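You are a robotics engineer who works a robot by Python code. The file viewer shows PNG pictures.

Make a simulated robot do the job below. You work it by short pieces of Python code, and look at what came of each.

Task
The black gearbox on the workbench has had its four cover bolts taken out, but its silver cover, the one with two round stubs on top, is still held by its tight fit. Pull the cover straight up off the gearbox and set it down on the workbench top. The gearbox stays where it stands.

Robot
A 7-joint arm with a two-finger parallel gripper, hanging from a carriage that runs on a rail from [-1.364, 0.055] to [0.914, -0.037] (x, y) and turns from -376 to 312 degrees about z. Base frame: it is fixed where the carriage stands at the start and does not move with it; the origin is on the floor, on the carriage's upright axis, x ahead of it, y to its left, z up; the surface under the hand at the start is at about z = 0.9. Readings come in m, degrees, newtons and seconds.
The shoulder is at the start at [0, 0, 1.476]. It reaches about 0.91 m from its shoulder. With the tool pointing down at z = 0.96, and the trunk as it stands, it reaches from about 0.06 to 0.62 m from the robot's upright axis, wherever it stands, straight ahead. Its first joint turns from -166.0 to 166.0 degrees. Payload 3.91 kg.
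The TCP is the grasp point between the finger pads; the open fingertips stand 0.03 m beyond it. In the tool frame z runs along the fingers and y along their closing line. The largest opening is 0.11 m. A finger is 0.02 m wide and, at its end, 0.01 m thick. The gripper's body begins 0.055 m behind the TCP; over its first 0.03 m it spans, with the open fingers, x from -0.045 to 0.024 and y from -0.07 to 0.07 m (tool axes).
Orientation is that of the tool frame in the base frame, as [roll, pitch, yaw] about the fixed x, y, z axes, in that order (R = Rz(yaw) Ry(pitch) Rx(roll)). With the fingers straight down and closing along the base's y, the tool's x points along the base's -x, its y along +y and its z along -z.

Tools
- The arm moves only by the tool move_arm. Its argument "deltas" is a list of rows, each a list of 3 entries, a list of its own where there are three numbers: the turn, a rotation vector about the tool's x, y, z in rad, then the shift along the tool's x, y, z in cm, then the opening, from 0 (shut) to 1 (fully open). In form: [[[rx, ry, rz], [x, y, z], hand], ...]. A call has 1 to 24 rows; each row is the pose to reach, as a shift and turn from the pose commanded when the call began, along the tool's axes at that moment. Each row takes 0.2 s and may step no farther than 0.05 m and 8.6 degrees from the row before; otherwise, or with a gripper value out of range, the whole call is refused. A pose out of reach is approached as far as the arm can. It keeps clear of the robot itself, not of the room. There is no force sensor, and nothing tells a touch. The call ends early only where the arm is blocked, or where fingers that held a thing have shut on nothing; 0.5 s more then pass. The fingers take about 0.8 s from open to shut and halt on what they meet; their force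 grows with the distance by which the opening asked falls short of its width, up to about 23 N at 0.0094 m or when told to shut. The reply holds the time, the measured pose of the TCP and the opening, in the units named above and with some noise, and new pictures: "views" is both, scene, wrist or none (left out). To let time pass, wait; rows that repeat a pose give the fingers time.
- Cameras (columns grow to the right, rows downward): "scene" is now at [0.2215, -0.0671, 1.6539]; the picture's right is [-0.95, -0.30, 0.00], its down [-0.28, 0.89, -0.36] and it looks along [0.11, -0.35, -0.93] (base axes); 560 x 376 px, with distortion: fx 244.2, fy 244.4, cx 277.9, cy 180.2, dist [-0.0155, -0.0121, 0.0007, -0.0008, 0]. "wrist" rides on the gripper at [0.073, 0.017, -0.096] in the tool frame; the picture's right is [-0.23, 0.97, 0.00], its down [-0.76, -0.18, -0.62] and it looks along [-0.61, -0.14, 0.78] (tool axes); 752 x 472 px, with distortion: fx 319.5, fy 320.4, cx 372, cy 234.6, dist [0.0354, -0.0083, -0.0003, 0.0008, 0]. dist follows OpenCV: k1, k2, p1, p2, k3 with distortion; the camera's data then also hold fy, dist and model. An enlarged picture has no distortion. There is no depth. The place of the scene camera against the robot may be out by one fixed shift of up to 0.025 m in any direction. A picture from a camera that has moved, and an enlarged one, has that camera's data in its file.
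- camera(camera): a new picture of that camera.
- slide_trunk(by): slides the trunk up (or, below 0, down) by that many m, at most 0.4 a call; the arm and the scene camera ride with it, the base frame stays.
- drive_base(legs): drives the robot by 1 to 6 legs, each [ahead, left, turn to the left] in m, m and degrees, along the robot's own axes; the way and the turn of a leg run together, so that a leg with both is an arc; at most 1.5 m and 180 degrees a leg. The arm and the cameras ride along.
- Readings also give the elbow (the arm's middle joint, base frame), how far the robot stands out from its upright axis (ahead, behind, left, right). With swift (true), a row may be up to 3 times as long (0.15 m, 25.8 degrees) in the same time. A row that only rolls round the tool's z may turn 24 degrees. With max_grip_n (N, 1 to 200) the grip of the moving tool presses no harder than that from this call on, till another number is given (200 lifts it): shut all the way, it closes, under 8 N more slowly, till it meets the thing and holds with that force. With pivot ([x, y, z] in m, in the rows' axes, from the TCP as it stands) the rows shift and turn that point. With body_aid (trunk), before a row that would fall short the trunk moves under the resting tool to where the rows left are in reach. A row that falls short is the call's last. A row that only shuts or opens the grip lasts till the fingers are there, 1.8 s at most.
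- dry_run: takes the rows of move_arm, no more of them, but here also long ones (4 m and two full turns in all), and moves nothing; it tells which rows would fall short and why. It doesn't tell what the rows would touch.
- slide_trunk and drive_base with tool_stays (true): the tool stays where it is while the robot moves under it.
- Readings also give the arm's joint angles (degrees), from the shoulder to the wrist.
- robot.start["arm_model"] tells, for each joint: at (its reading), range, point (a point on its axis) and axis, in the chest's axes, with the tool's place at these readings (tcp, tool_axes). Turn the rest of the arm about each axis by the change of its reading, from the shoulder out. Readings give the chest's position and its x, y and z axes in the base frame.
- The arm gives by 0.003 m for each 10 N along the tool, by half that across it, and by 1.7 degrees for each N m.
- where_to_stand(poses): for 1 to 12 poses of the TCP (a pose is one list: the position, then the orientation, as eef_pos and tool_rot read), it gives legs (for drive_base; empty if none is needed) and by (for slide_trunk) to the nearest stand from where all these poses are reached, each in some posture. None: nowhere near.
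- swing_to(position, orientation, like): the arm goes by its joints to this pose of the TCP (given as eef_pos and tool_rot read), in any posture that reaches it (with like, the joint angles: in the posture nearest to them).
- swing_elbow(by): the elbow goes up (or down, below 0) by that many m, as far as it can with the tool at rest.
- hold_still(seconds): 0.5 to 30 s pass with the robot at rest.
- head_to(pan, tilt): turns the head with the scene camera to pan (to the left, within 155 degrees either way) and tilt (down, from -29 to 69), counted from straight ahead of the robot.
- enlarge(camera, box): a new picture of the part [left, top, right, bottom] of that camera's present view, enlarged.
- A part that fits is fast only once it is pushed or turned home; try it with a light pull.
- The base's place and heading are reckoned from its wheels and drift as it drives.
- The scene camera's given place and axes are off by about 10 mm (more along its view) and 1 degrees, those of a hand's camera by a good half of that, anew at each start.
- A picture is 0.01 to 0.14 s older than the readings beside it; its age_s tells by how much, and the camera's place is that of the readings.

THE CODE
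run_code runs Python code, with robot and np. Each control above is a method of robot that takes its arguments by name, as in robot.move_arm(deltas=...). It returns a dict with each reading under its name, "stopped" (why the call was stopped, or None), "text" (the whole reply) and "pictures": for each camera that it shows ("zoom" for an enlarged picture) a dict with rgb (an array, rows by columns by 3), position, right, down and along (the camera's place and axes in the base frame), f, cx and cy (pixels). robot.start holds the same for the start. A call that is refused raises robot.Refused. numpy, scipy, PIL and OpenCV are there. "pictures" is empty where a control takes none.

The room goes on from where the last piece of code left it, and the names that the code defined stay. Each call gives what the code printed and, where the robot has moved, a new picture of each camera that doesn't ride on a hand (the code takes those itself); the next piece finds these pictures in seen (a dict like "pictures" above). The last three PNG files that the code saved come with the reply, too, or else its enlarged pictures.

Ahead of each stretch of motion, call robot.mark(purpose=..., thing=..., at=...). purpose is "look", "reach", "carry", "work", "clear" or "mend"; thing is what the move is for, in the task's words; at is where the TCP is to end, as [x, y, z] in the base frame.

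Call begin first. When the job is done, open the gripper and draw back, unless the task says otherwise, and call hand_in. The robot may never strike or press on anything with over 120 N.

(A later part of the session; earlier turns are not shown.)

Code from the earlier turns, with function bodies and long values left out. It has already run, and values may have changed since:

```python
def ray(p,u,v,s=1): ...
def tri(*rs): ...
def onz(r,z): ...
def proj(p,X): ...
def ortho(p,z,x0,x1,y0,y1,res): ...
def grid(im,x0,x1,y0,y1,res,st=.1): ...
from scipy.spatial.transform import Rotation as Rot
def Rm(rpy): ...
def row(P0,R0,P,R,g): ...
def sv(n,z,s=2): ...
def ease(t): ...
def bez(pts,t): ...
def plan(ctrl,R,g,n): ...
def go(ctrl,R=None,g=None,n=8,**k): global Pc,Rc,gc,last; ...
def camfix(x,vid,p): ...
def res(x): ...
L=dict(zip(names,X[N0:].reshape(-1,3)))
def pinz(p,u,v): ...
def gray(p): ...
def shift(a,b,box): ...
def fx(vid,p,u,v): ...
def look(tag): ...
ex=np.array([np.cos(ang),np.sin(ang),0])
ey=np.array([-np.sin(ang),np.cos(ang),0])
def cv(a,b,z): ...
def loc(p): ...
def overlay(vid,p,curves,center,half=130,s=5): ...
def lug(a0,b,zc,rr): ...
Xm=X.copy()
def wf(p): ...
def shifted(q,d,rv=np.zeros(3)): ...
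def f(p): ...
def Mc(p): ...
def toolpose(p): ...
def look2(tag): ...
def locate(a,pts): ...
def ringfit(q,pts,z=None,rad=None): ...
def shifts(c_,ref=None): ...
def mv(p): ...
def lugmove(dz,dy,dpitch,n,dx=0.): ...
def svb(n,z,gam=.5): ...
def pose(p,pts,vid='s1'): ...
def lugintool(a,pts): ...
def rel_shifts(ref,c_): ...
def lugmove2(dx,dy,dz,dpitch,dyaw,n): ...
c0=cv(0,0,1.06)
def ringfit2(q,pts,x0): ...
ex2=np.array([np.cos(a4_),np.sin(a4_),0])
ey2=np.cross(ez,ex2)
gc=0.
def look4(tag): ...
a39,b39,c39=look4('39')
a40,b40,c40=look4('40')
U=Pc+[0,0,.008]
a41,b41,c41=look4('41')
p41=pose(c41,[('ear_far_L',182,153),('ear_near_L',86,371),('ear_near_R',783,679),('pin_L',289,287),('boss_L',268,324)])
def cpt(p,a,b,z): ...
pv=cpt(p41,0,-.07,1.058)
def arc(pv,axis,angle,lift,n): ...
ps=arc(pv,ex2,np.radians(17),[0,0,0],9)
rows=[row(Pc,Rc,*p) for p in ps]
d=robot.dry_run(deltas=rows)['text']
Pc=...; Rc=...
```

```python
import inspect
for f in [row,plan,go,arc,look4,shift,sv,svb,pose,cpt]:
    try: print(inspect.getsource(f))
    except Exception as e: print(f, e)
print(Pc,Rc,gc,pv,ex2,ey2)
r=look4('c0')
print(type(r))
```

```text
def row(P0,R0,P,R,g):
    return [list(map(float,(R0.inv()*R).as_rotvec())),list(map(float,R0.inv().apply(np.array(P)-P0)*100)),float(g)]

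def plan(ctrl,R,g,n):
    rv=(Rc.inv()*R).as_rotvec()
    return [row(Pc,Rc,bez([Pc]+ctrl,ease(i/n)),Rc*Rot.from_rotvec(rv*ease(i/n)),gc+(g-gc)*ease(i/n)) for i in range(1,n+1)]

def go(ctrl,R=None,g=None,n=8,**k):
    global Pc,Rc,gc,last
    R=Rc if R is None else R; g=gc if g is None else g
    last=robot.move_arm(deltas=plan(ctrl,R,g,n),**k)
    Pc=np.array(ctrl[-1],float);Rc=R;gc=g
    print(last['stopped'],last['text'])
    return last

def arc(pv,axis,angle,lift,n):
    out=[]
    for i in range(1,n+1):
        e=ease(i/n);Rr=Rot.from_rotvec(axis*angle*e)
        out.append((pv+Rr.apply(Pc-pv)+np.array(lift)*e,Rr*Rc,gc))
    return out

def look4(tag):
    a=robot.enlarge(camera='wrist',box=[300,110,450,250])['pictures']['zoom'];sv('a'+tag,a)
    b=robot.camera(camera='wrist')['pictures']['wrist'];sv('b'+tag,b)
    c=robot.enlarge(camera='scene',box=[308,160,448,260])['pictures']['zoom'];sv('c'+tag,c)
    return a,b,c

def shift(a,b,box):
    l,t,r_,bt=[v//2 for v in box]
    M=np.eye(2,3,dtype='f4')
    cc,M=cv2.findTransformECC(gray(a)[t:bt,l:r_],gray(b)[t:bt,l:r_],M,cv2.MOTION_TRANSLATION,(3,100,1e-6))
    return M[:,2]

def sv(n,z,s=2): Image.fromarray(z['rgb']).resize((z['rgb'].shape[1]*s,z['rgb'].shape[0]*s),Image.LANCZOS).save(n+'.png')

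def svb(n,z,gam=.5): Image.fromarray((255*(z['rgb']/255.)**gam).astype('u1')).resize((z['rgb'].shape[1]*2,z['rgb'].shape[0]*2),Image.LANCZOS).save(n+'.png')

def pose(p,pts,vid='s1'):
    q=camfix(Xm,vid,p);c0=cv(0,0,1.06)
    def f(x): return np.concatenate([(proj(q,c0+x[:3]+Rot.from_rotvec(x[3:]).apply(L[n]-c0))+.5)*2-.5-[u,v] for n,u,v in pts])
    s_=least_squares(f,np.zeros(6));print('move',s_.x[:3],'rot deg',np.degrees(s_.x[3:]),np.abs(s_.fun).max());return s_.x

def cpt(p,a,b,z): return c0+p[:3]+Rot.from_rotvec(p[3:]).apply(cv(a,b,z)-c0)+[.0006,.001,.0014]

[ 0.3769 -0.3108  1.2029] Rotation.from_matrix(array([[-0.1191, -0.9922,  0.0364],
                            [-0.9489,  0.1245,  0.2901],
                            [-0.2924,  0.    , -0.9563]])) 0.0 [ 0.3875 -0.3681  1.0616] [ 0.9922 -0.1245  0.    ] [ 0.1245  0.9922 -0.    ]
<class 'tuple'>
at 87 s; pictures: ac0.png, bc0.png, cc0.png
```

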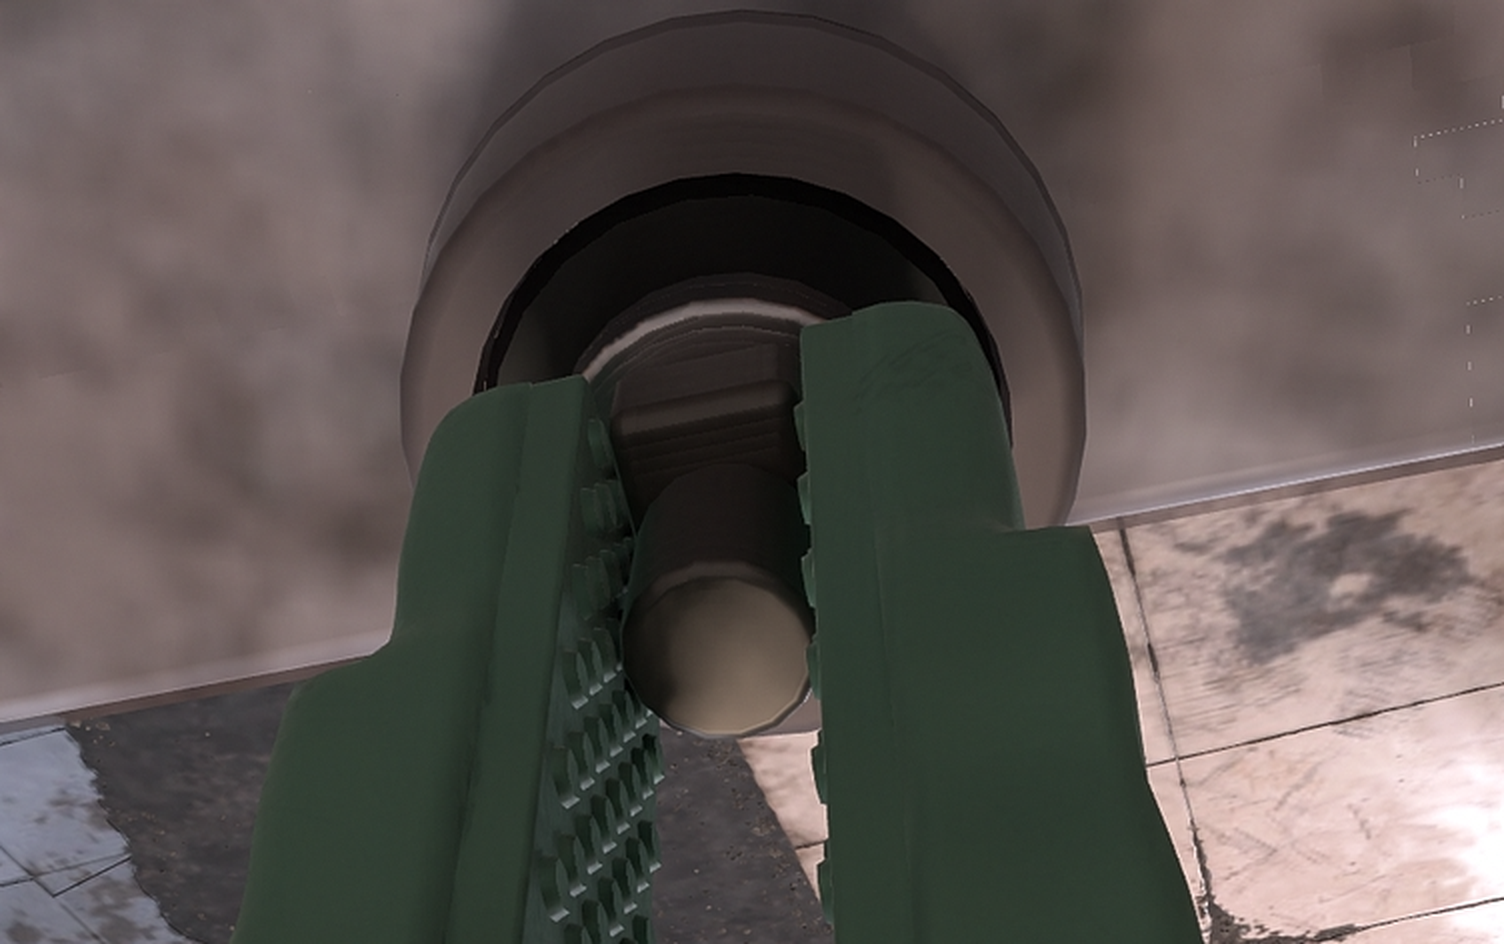

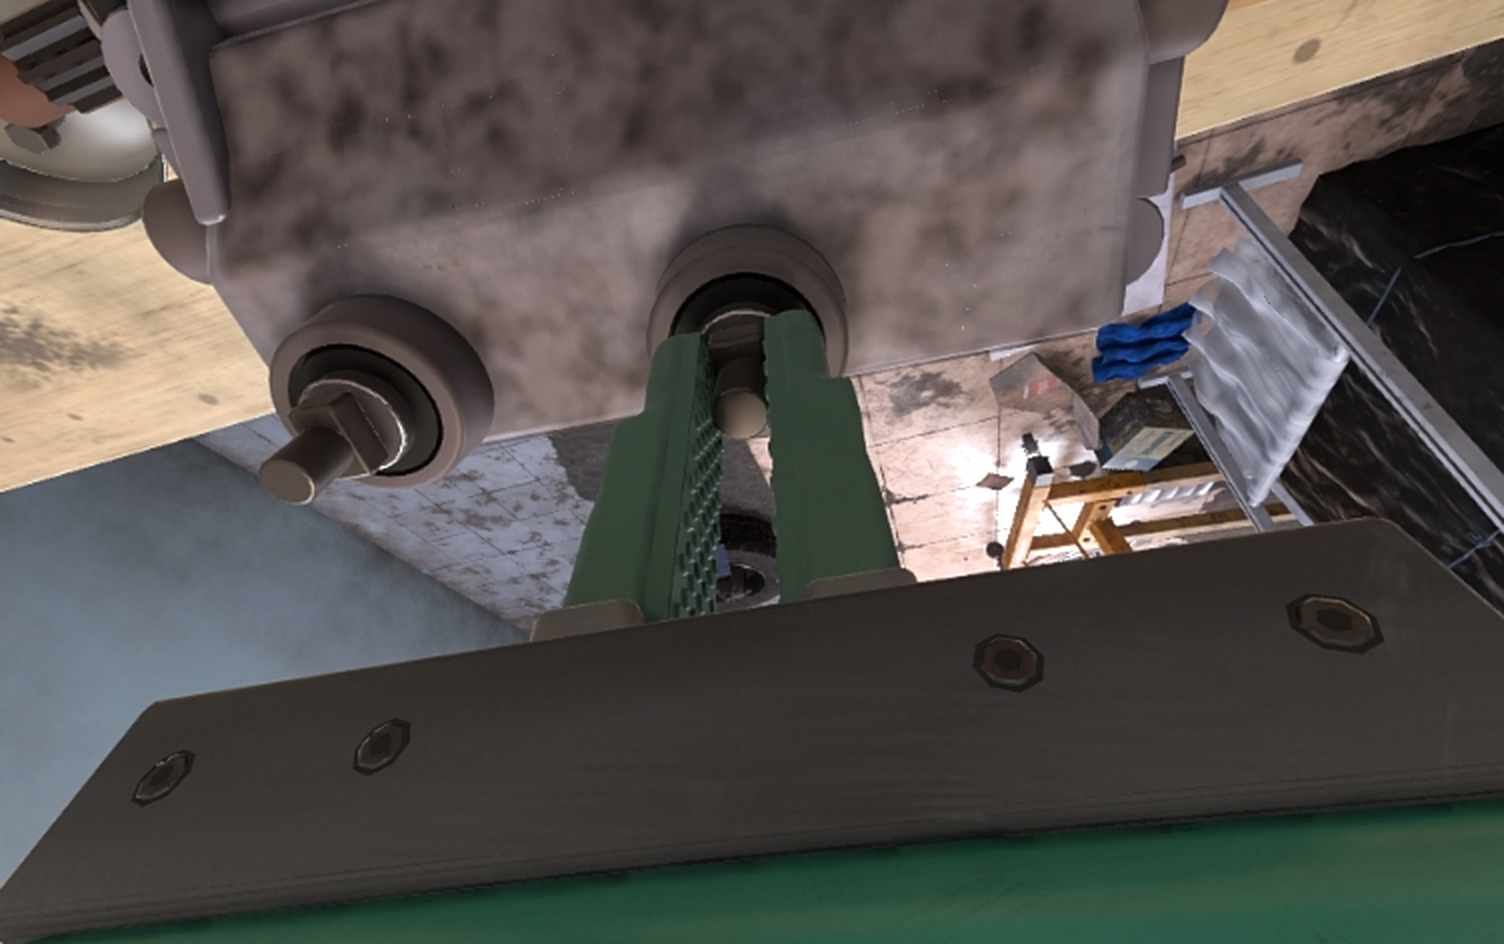

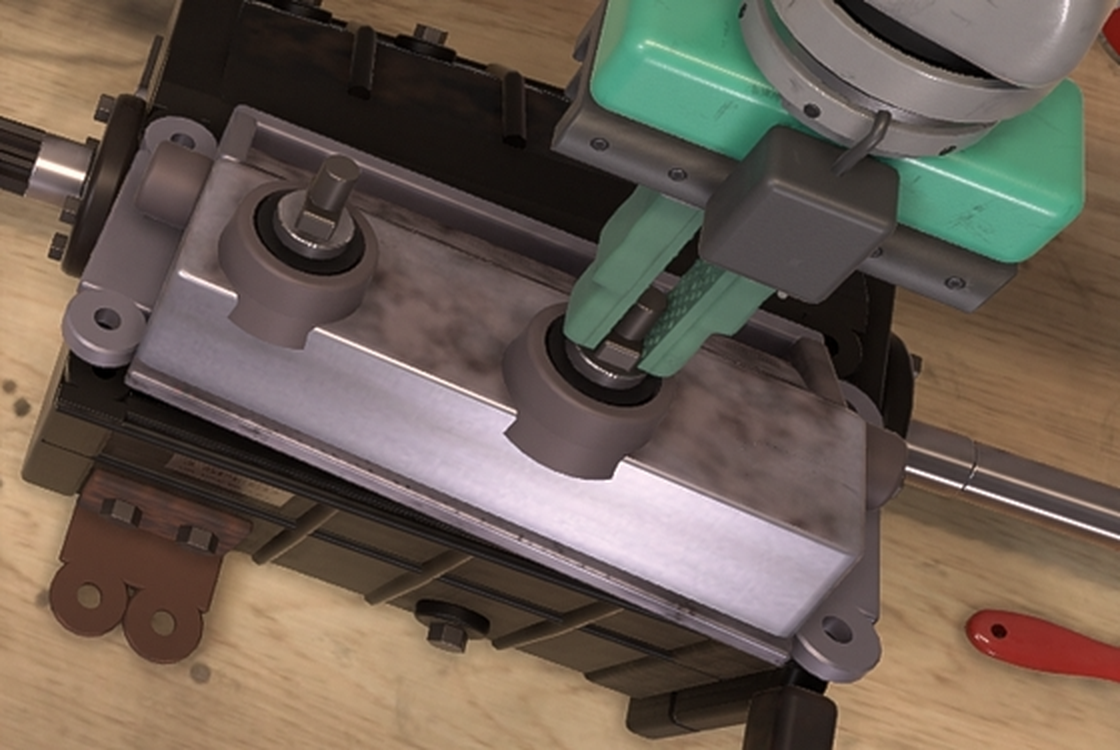

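```python
a0,b0,c0p=r
ps=arc(pv,ex2,np.radians(5),[0,0,0.001],6)
P1,R1=ps[-1][:2]
for i in range(1,9): ps.append((P1+np.array([0,0,0.010*ease(i/8)]),R1,gc))
rows=[row(Pc,Rc,*p) for p in ps]
print(robot.dry_run(deltas=rows)['text'])
robot.mark(purpose='work',thing='silver cover',at=list(map(float,ps[-1][0])))
last=robot.move_arm(deltas=rows)
Pc,Rc=ps[-1][:2]
print(Pc,last['stopped'],last['text'])
a43,b43,c43=look4('43')
print('stub shift',shift(a0,a43,[640,560,800,720]),'L stub',shift(b0,b43,[280,300,480,460]),'ear',shift(b0,b43,[170,20,300,220]))
```

```text
every row is in reach
[ 0.3753 -0.3233  1.2182] None time: 90.2
eef_pos: [0.3754, -0.3239, 1.2176]
tool_rot: [179.9, 21.8, -97.1]
opening: 0.0119
joint angles: [138.8, 103.1, -120.8, 121.8, 109.0, -64.1, -114.1]
elbow: [0.1071, -0.2693, 1.5989]
joints allow a turn about the tool's z of: [100.0, -60.0]
trunk travel left (down, up): [-0.458, 0.122]
robot x, y, heading: [0.3491, -0.0146, -0.1]
stands out: [0.31, 0.324, 0.1, 0.448]
chest position: [0.3486, -0.0141, 1.5356]
chest axes: [[1.0, -0.0016, -0.0001], [0.0016, 1.0, 0.0004], [0.0001, -0.0004, 1.0]]
head pan, tilt: [-72.3, 68.8]
stub shift [-9.9827 -6.8905] L stub [-0.1421 -3.7154] ear [ 1.0913 -5.5039]
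at 90 s; pictures: scene, a43.png, b43.png, c43.png
```

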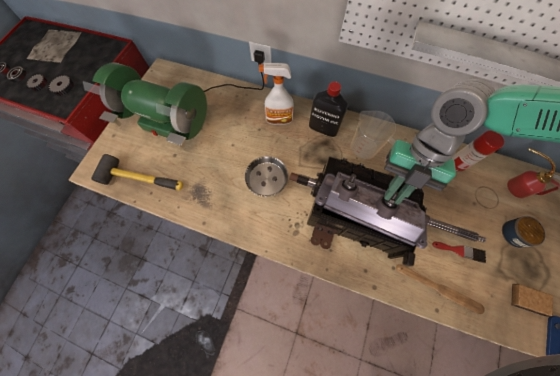

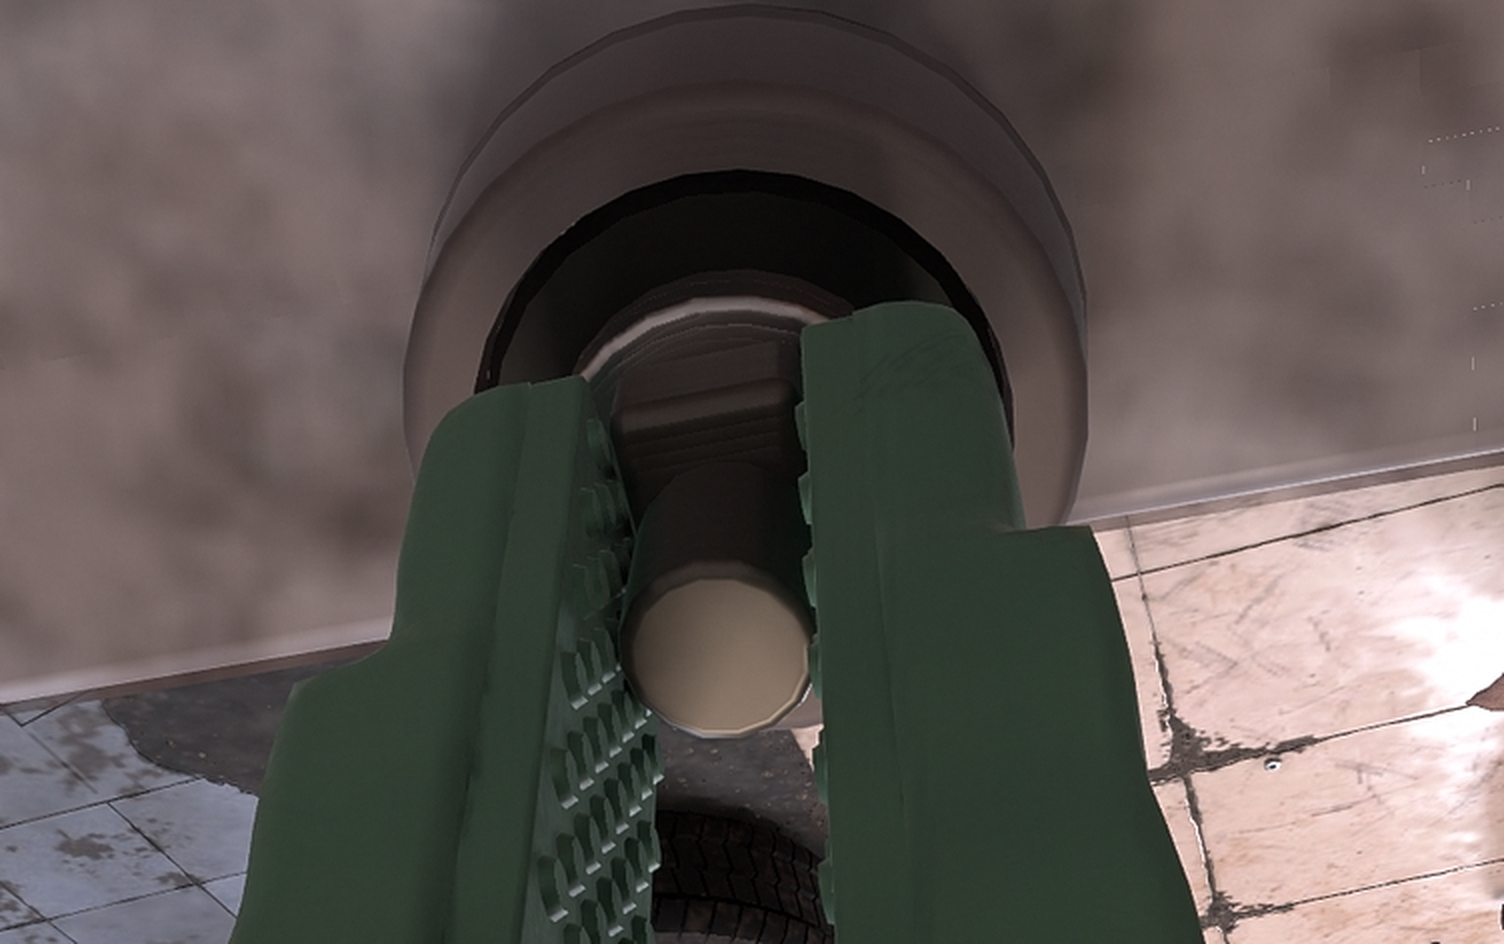

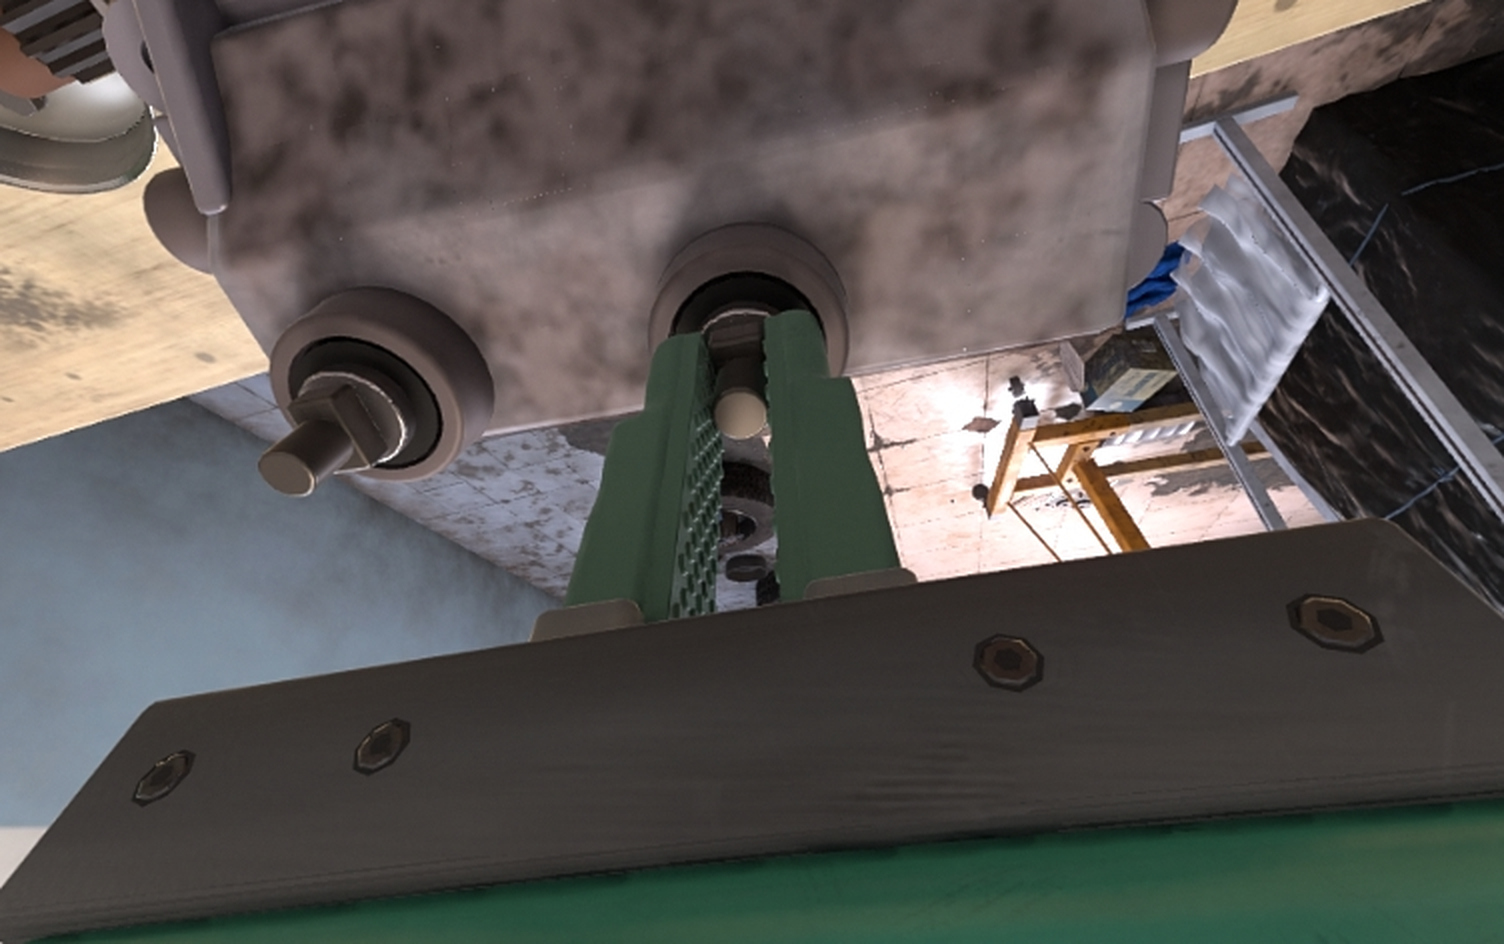

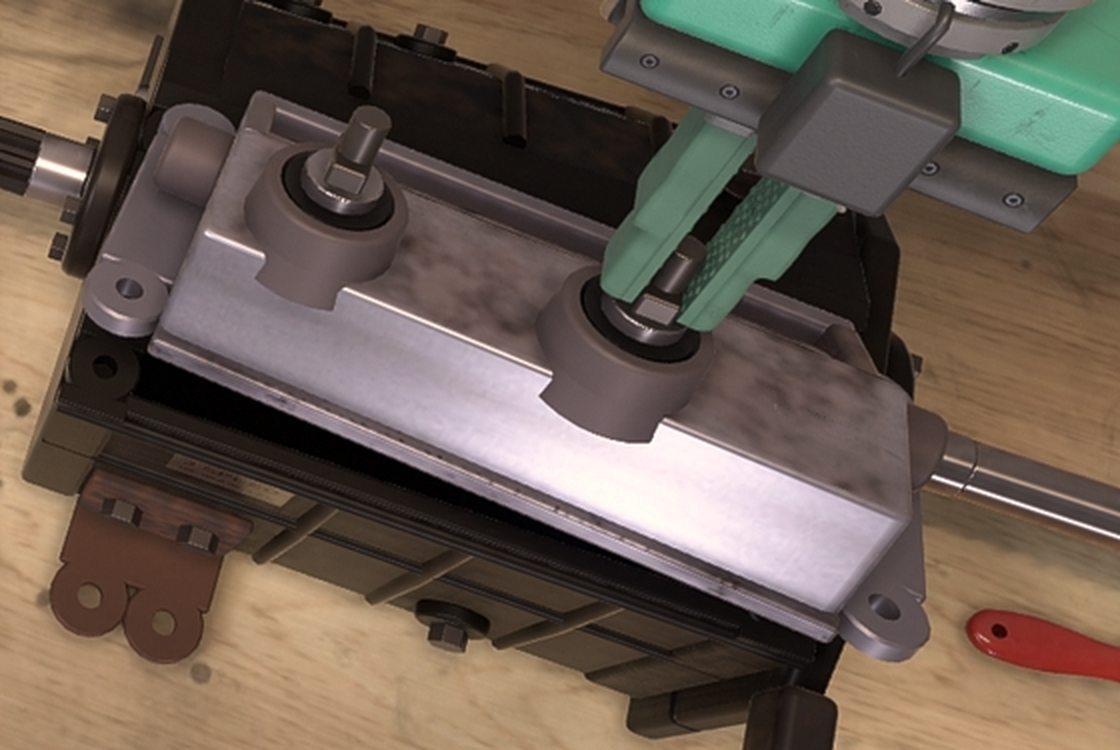

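```python
tgt=Pc+np.array([0,0,0.09])
print(robot.dry_run(deltas=plan([tgt],Rc,gc,14))['text'])
robot.mark(purpose='work',thing='silver cover',at=list(map(float,tgt)))
go([tgt],n=14)
a44=robot.enlarge(camera='wrist',box=[300,110,450,250])['pictures']['zoom'];sv('a44',a44)
b44=robot.camera(camera='wrist')['pictures']['wrist'];sv('b44',b44)
c44=robot.enlarge(camera='scene',box=[300,140,490,275])['pictures']['zoom'];svb('c44',c44,.6)
print('L stub',shift(b43,b44,[280,300,480,460]),'ear',shift(b43,b44,[170,20,300,220]))
```

```text
every row is in reach
None time: 93.3
eef_pos: [0.3753, -0.3238, 1.3085]
tool_rot: [179.9, 21.9, -97.1]
opening: 0.0119
joint angles: [144.6, 108.9, -107.6, 125.5, 118.0, -72.9, -114.4]
elbow: [0.093, -0.2382, 1.6401]
joints allow a turn about the tool's z of: [30.0, -60.0]
trunk travel left (down, up): [-0.458, 0.122]
robot x, y, heading: [0.3491, -0.0146, -0.1]
stands out: [0.31, 0.336, 0.099, 0.449]
chest position: [0.3486, -0.014, 1.5357]
chest axes: [[1.0, -0.0016, -0.0001], [0.0016, 1.0, 0.0005], [0.0001, -0.0005, 1.0]]
head pan, tilt: [-72.3, 68.8]
L stub [-0.0897 -0.7135] ear [-0.4667 -1.4315]
at 93 s; pictures: scene, a44.png, b44.png, c44.png
```

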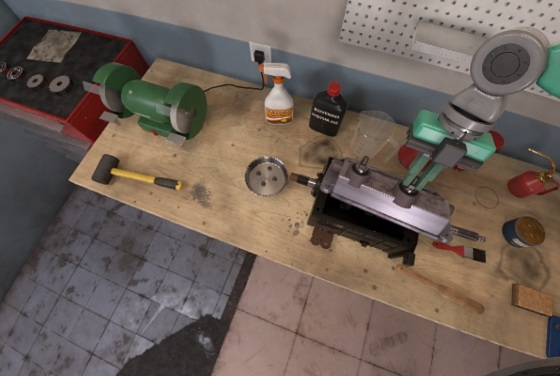

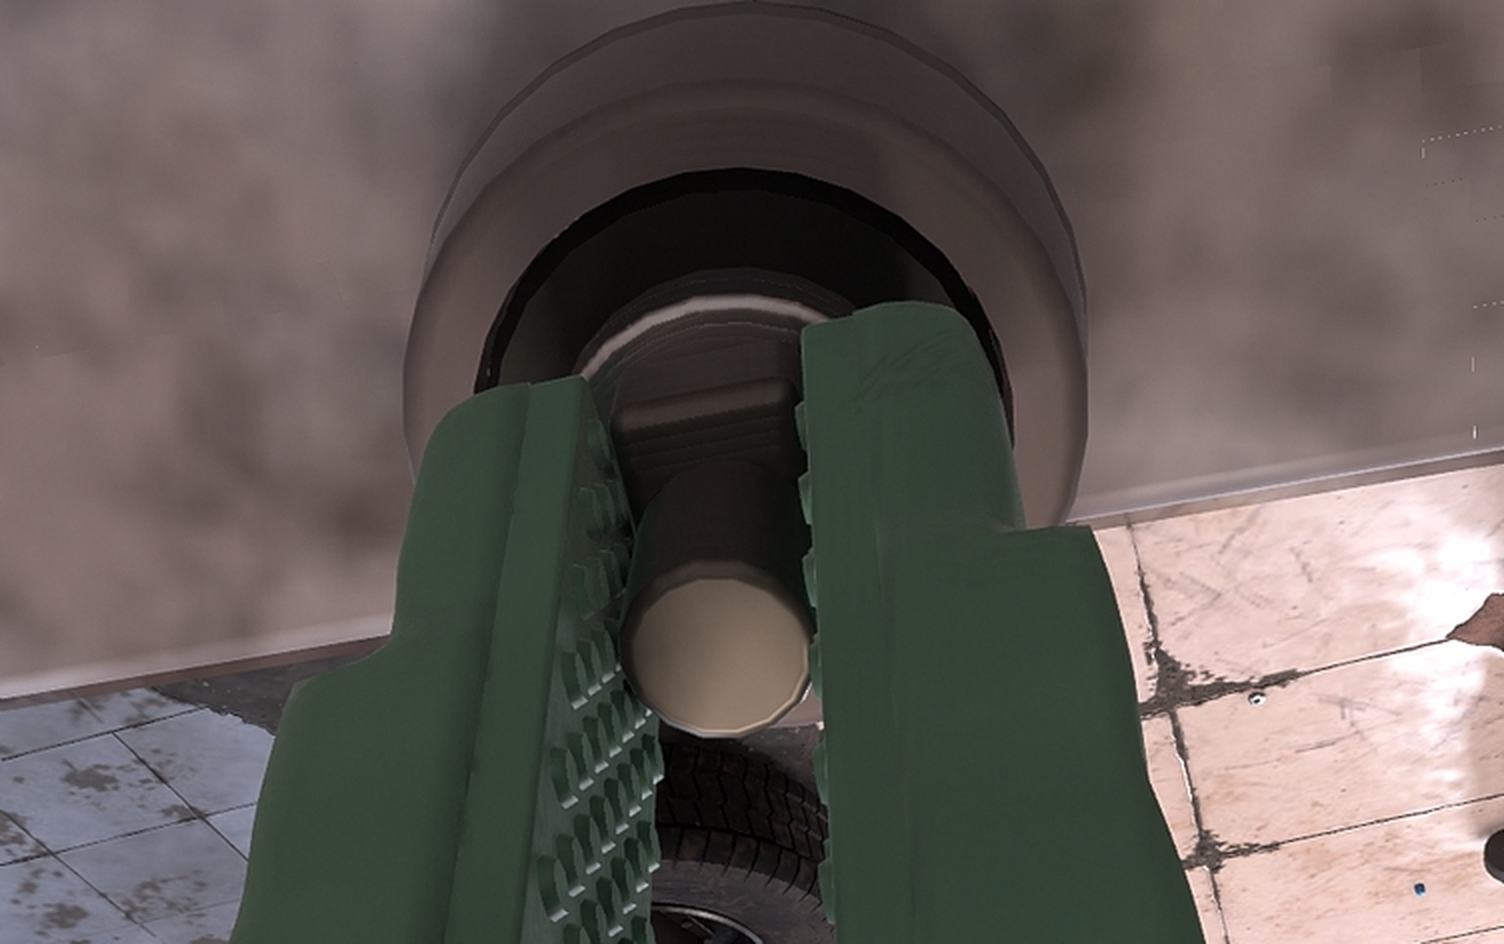

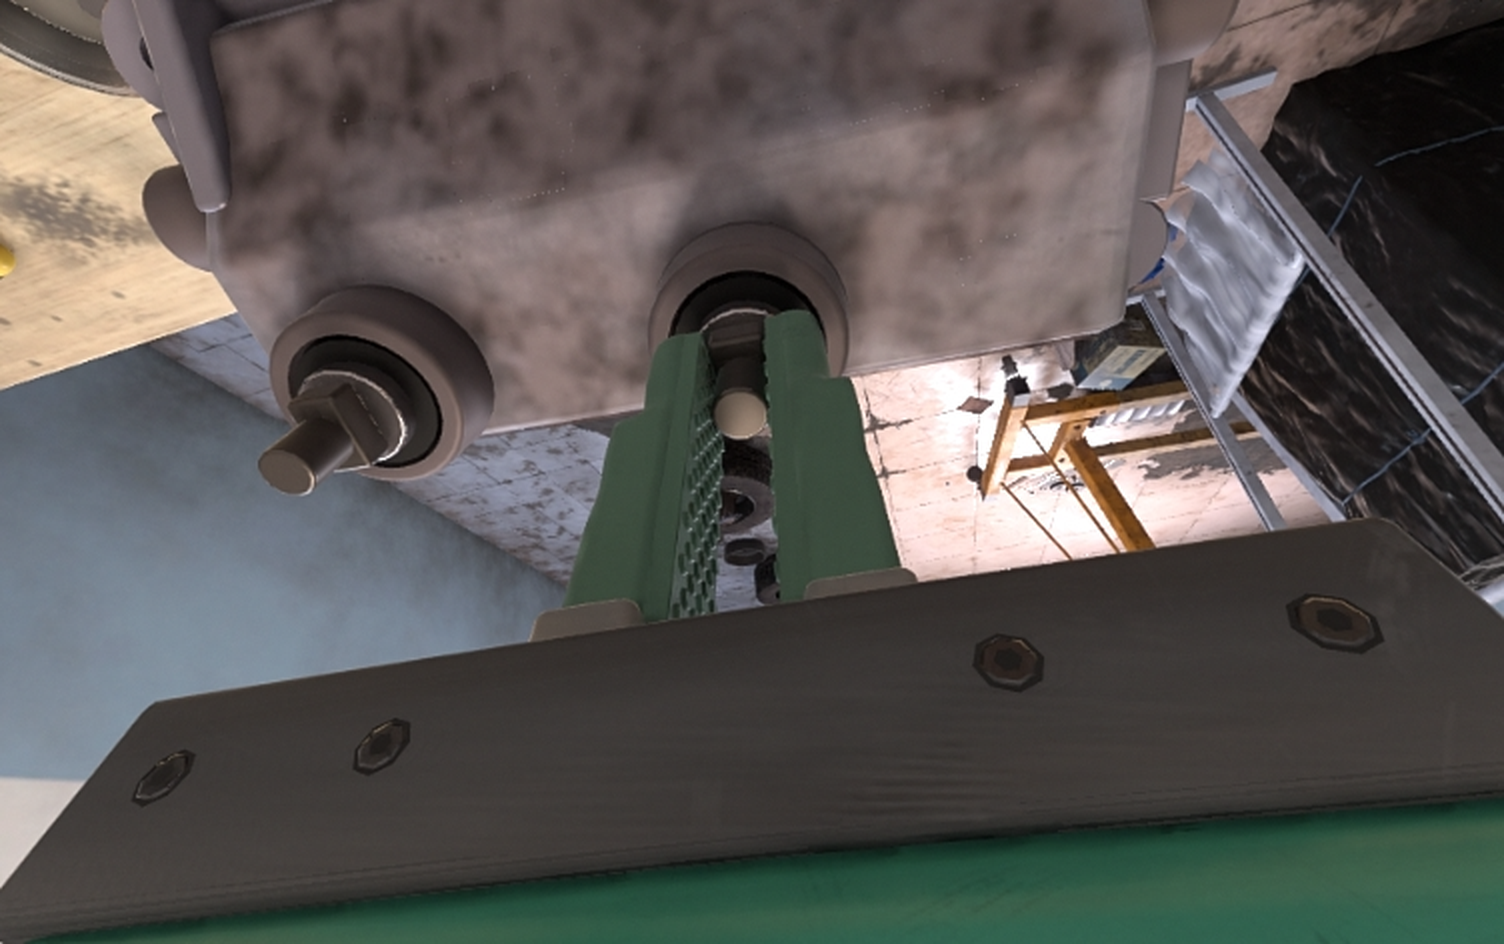

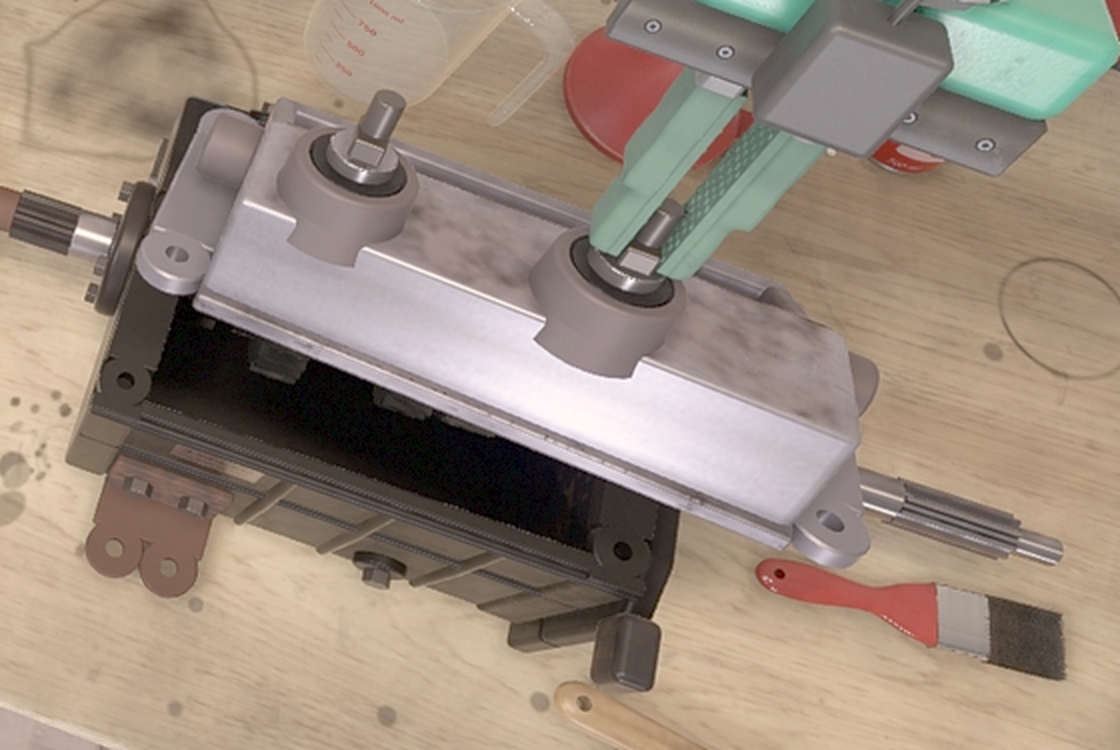

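```python
p44=pose(c44,[('ear_near_L',177,253),('ear_near_R',829,519),('pin_L',389,100),('pin_M',668,210)])
print({k:np.round(v,4) for k,v in L.items()})
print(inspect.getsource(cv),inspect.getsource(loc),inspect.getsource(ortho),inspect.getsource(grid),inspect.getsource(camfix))
print(c0,ex,ey)
for n,(a,b) in dict(farL=(.11,-.0675),farR=(-.11,-.0675),nearL=(.11,.0675),nearR=(-.11,.0675)).items(): print(n,cpt(p44,a,b,1.058))
z=robot.enlarge(camera='scene',box=[315,185,425,255])['pictures']['zoom'];svb('d44',z,.35)
z2=robot.enlarge(camera='scene',box=[130,130,350,280])['pictures']['zoom'];sv('e44',z2)
print(z['position'])
```

```text
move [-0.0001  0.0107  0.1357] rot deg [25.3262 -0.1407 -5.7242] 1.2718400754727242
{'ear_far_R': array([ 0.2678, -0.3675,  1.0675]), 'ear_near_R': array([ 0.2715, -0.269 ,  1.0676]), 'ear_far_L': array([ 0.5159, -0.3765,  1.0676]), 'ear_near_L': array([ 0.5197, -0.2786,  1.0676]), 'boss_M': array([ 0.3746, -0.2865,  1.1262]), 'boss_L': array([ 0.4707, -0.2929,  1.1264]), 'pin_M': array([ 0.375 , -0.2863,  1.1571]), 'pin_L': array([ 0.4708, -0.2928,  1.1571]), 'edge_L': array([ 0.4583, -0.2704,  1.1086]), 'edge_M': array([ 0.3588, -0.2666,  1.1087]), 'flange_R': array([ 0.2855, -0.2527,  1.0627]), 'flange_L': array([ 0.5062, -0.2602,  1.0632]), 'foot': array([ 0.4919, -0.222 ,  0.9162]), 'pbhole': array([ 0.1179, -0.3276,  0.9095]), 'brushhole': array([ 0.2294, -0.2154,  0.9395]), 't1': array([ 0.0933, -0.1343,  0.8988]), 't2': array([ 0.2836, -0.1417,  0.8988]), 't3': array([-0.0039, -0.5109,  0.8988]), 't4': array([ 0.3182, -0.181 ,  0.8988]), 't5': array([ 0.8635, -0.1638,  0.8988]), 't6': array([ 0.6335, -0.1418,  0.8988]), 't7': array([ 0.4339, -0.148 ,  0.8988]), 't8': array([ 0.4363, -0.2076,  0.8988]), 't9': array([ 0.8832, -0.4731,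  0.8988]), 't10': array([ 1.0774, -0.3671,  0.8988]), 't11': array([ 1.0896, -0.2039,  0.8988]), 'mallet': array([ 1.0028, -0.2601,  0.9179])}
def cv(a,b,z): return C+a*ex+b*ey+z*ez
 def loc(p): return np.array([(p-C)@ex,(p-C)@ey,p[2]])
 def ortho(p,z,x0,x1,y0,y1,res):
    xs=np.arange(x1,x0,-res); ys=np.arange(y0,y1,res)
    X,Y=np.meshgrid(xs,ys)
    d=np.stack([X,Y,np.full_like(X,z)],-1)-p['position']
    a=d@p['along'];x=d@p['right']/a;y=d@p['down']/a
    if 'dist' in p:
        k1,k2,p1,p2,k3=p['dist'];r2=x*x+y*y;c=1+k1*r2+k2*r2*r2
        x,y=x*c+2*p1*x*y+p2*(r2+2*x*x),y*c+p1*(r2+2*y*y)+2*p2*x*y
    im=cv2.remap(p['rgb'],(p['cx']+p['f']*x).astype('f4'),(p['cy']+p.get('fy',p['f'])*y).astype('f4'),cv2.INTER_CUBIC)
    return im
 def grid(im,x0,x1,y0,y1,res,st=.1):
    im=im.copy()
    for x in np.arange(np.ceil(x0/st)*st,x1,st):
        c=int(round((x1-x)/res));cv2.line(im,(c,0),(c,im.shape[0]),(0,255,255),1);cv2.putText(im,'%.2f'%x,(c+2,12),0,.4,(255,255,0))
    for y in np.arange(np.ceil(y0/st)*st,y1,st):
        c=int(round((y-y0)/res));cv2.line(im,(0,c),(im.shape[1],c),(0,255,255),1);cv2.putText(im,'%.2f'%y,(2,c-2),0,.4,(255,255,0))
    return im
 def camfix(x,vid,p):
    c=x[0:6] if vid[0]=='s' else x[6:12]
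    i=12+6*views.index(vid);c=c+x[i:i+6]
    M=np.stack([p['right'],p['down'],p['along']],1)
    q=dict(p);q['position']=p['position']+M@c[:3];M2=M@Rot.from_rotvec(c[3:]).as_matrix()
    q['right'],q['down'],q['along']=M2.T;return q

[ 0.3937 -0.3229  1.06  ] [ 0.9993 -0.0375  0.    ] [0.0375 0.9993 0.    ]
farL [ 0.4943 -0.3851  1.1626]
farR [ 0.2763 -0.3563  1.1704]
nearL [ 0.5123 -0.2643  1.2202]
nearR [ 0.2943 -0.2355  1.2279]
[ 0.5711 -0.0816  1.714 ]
at 93 s; pictures: d44.png, e44.png
```

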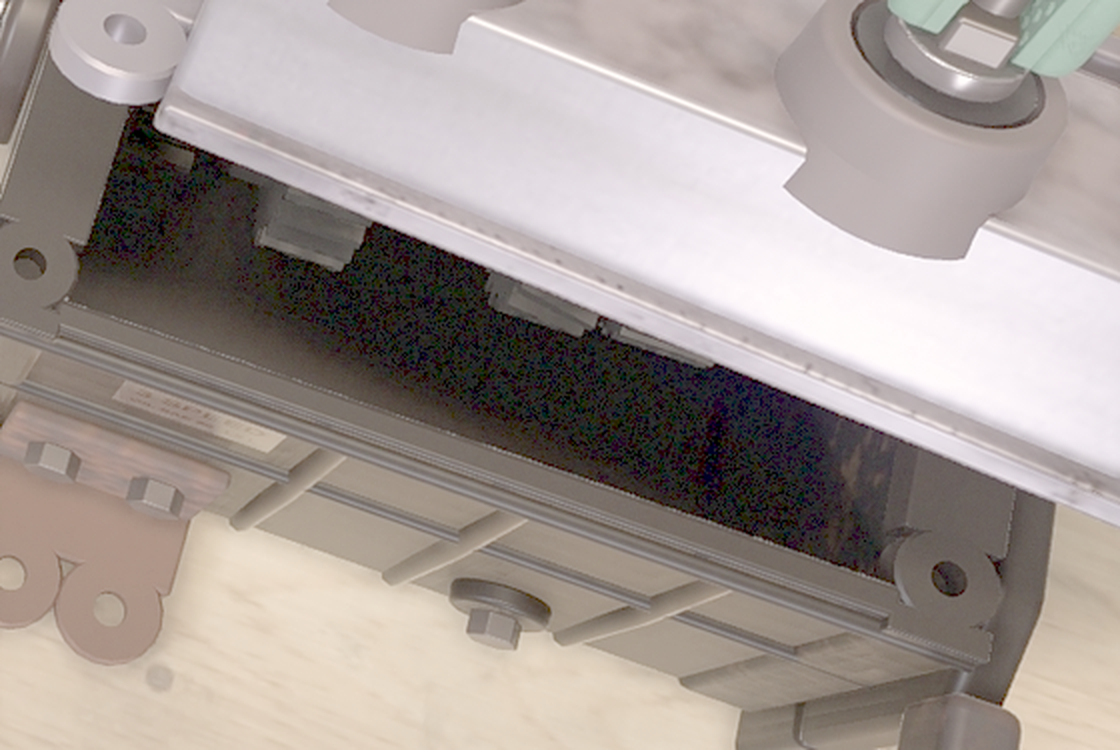

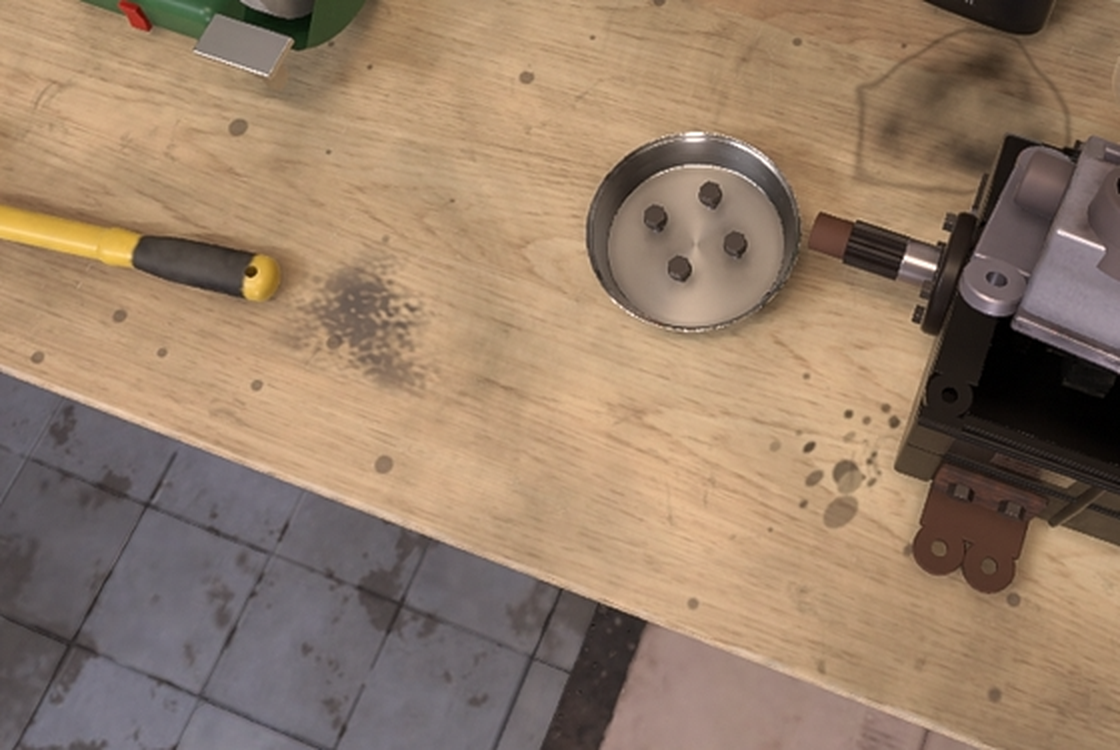

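```python
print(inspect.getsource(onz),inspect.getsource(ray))
q=camfix(Xm,'s1',z2)
def oz(q,u,v,z):
    u=(u+.5)/2-.5;v=(v+.5)/2-.5
    d=q['along']+q['right']*(u-q['cx'])/q['f']+q['down']*(v-q['cy'])/q.get('fy',q['f'])
    return q['position']+d*(z-q['position'][2])/d[2]
def circ(P):
    P=np.array(P)[:,:2];A=np.c_[2*P,np.ones(len(P))];s=np.linalg.lstsq(A,(P**2).sum(1),rcond=None)[0];return s[:2],np.sqrt(s[2]+s[0]**2+s[1]**2)
for h in (.92,.93,.94):
    print(h,circ([oz(q,u,v,h) for u,v in [(587,232),(694,131),(801,232),(694,333)]]))
print('floor',circ([oz(q,u,v,.903) for u,v in [(607,246),(697,165),(784,246),(695,326)]]))
print('mallet',oz(q,280,282,.912),oz(q,262,301,.912),oz(q,268,255,.912))
E=[oz(q,u,v,.8988) for u,v in [(2,370),(300,486),(600,601),(970,745)]];print(E)
print('rest',[oz(q,270,76,h) for h in (.9,.95,1.0)])
```

```text
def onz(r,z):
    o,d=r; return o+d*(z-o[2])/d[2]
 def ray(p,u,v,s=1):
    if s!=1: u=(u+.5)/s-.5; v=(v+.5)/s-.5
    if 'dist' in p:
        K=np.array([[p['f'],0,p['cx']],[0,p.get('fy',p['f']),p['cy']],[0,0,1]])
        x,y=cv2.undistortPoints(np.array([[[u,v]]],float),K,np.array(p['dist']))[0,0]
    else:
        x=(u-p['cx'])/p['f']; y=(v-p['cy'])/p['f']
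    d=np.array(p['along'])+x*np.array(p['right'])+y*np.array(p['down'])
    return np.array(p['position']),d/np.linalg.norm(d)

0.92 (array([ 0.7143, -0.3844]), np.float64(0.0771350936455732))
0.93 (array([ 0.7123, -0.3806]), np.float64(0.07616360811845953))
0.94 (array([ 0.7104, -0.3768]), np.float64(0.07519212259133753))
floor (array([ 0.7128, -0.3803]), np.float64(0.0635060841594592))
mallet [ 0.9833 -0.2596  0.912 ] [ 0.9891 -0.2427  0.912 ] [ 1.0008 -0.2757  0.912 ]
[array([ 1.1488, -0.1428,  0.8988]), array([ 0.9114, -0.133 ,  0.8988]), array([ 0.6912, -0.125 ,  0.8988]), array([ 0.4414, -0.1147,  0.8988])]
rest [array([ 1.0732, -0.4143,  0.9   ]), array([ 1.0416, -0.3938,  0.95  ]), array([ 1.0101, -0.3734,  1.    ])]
at 93 s; pictures: none, as the robot has not moved
```

```python
tgt=Pc+np.array([0.414,0.076,-0.264+0.045])
ctrl=[np.array([0.58,-0.32,1.31]),np.array([tgt[0],tgt[1],1.29]),tgt]
rows=plan(ctrl,Rc,gc,24)
print(robot.dry_run(deltas=rows)['text'])
pts=np.array([bez([Pc]+ctrl,ease(i/24)) for i in range(25)])
print(np.c_[pts,np.r_[0,np.linalg.norm(np.diff(pts,axis=0),axis=1)],pts[:,0]-.125,pts[:,2]-.186].round(3))
print('acc',np.linalg.norm(np.diff(pts,2,axis=0),axis=1).max()/.04)
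# also final poses
pvb=np.array([0.8006,-0.2938,0.8988]);Pf=Pc+np.array([0.414,0.076,-0.264])
for ang in (12,-27):
    Rr=Rot.from_rotvec(ex2*np.radians(ang))
    print(ang,robot.dry_run(deltas=rows[3::4]+[row(Pc,Rc,Pf,Rc,0),row(Pc,Rc,pvb+Rr.apply(Pf-pvb),Rr*Rc,0)])['text'])
```

```text
every row is in reach
[[ 0.375 -0.323  1.308  0.     0.25   1.122]
 [ 0.378 -0.323  1.308  0.003  0.253  1.122]
 [ 0.387 -0.323  1.308  0.009  0.262  1.122]
 [ 0.402 -0.322  1.308  0.014  0.277  1.122]
 [ 0.421 -0.321  1.308  0.019  0.296  1.122]
 [ 0.444 -0.32   1.308  0.023  0.319  1.122]
 [ 0.471 -0.317  1.307  0.027  0.346  1.121]
 [ 0.5   -0.314  1.305  0.03   0.375  1.119]
 [ 0.532 -0.309  1.302  0.032  0.407  1.116]
 [ 0.564 -0.304  1.298  0.033  0.439  1.112]
 [ 0.597 -0.298  1.293  0.034  0.472  1.107]
 [ 0.629 -0.291  1.285  0.034  0.504  1.099]
 [ 0.659 -0.284  1.275  0.033  0.534  1.089]
 [ 0.687 -0.277  1.262  0.031  0.562  1.076]
 [ 0.712 -0.271  1.248  0.03   0.587  1.062]
 [ 0.733 -0.265  1.231  0.028  0.608  1.045]
 [ 0.751 -0.259  1.212  0.026  0.626  1.026]
 [ 0.765 -0.255  1.192  0.025  0.64   1.006]
 [ 0.775 -0.252  1.171  0.023  0.65   0.985]
 [ 0.782 -0.25   1.15   0.022  0.657  0.964]
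 [ 0.786 -0.248  1.131  0.02   0.661  0.945]
 [ 0.788 -0.248  1.114  0.017  0.663  0.928]
 [ 0.789 -0.247  1.101  0.013  0.664  0.915]
 [ 0.789 -0.247  1.092  0.009  0.664  0.906]
 [ 0.789 -0.247  1.089  0.003  0.664  0.903]]
acc 0.14672346797474559
12 every row is in reach
-27 every row is in reach
at 93 s; pictures: scene
```

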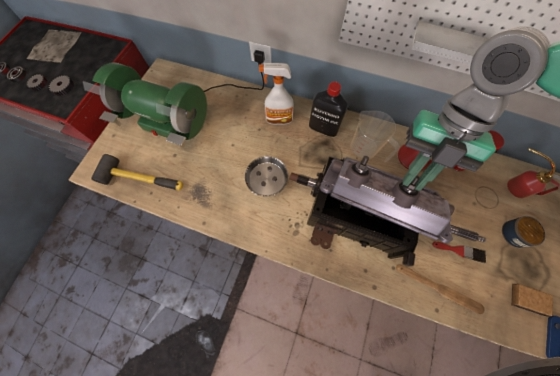

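```python
robot.mark(purpose='carry',thing='silver cover',at=list(map(float,tgt)))
go(ctrl,n=24)
b45=robot.camera(camera='wrist')['pictures']['wrist'];sv('b45',b45)
c45=robot.enlarge(camera='scene',box=[150,140,310,260])['pictures']['zoom'];sv('c45',c45)
print(np.array(last['eef_pos'])-Pc)
print('L stub',shift(b44,b45,[280,300,480,460]),'ear',shift(b44,b45,[170,20,300,220]))
```

```text
None time: 99.1
eef_pos: [0.7911, -0.2481, 1.0901]
tool_rot: [-180.0, 21.9, -97.1]
opening: 0.0119
joint angles: [72.8, 79.4, -118.8, 78.0, 110.2, -56.2, -87.3]
elbow: [0.4823, -0.3331, 1.457]
joints allow a turn about the tool's z of: [280.0, -80.0]
trunk travel left (down, up): [-0.458, 0.122]
robot x, y, heading: [0.3491, -0.0146, -0.1]
stands out: [0.497, 0.094, 0.094, 0.395]
chest position: [0.3492, -0.0135, 1.5388]
chest axes: [[1.0, -0.0016, -0.0008], [0.0016, 1.0, 0.0004], [0.0008, -0.0004, 1.0]]
head pan, tilt: [-72.3, 68.8]
[ 0.0018 -0.0008  0.0009]
L stub [-0.0858 -0.4505] ear [-0.5449 -0.4829]
at 99 s; pictures: scene, b45.png, c45.png
```

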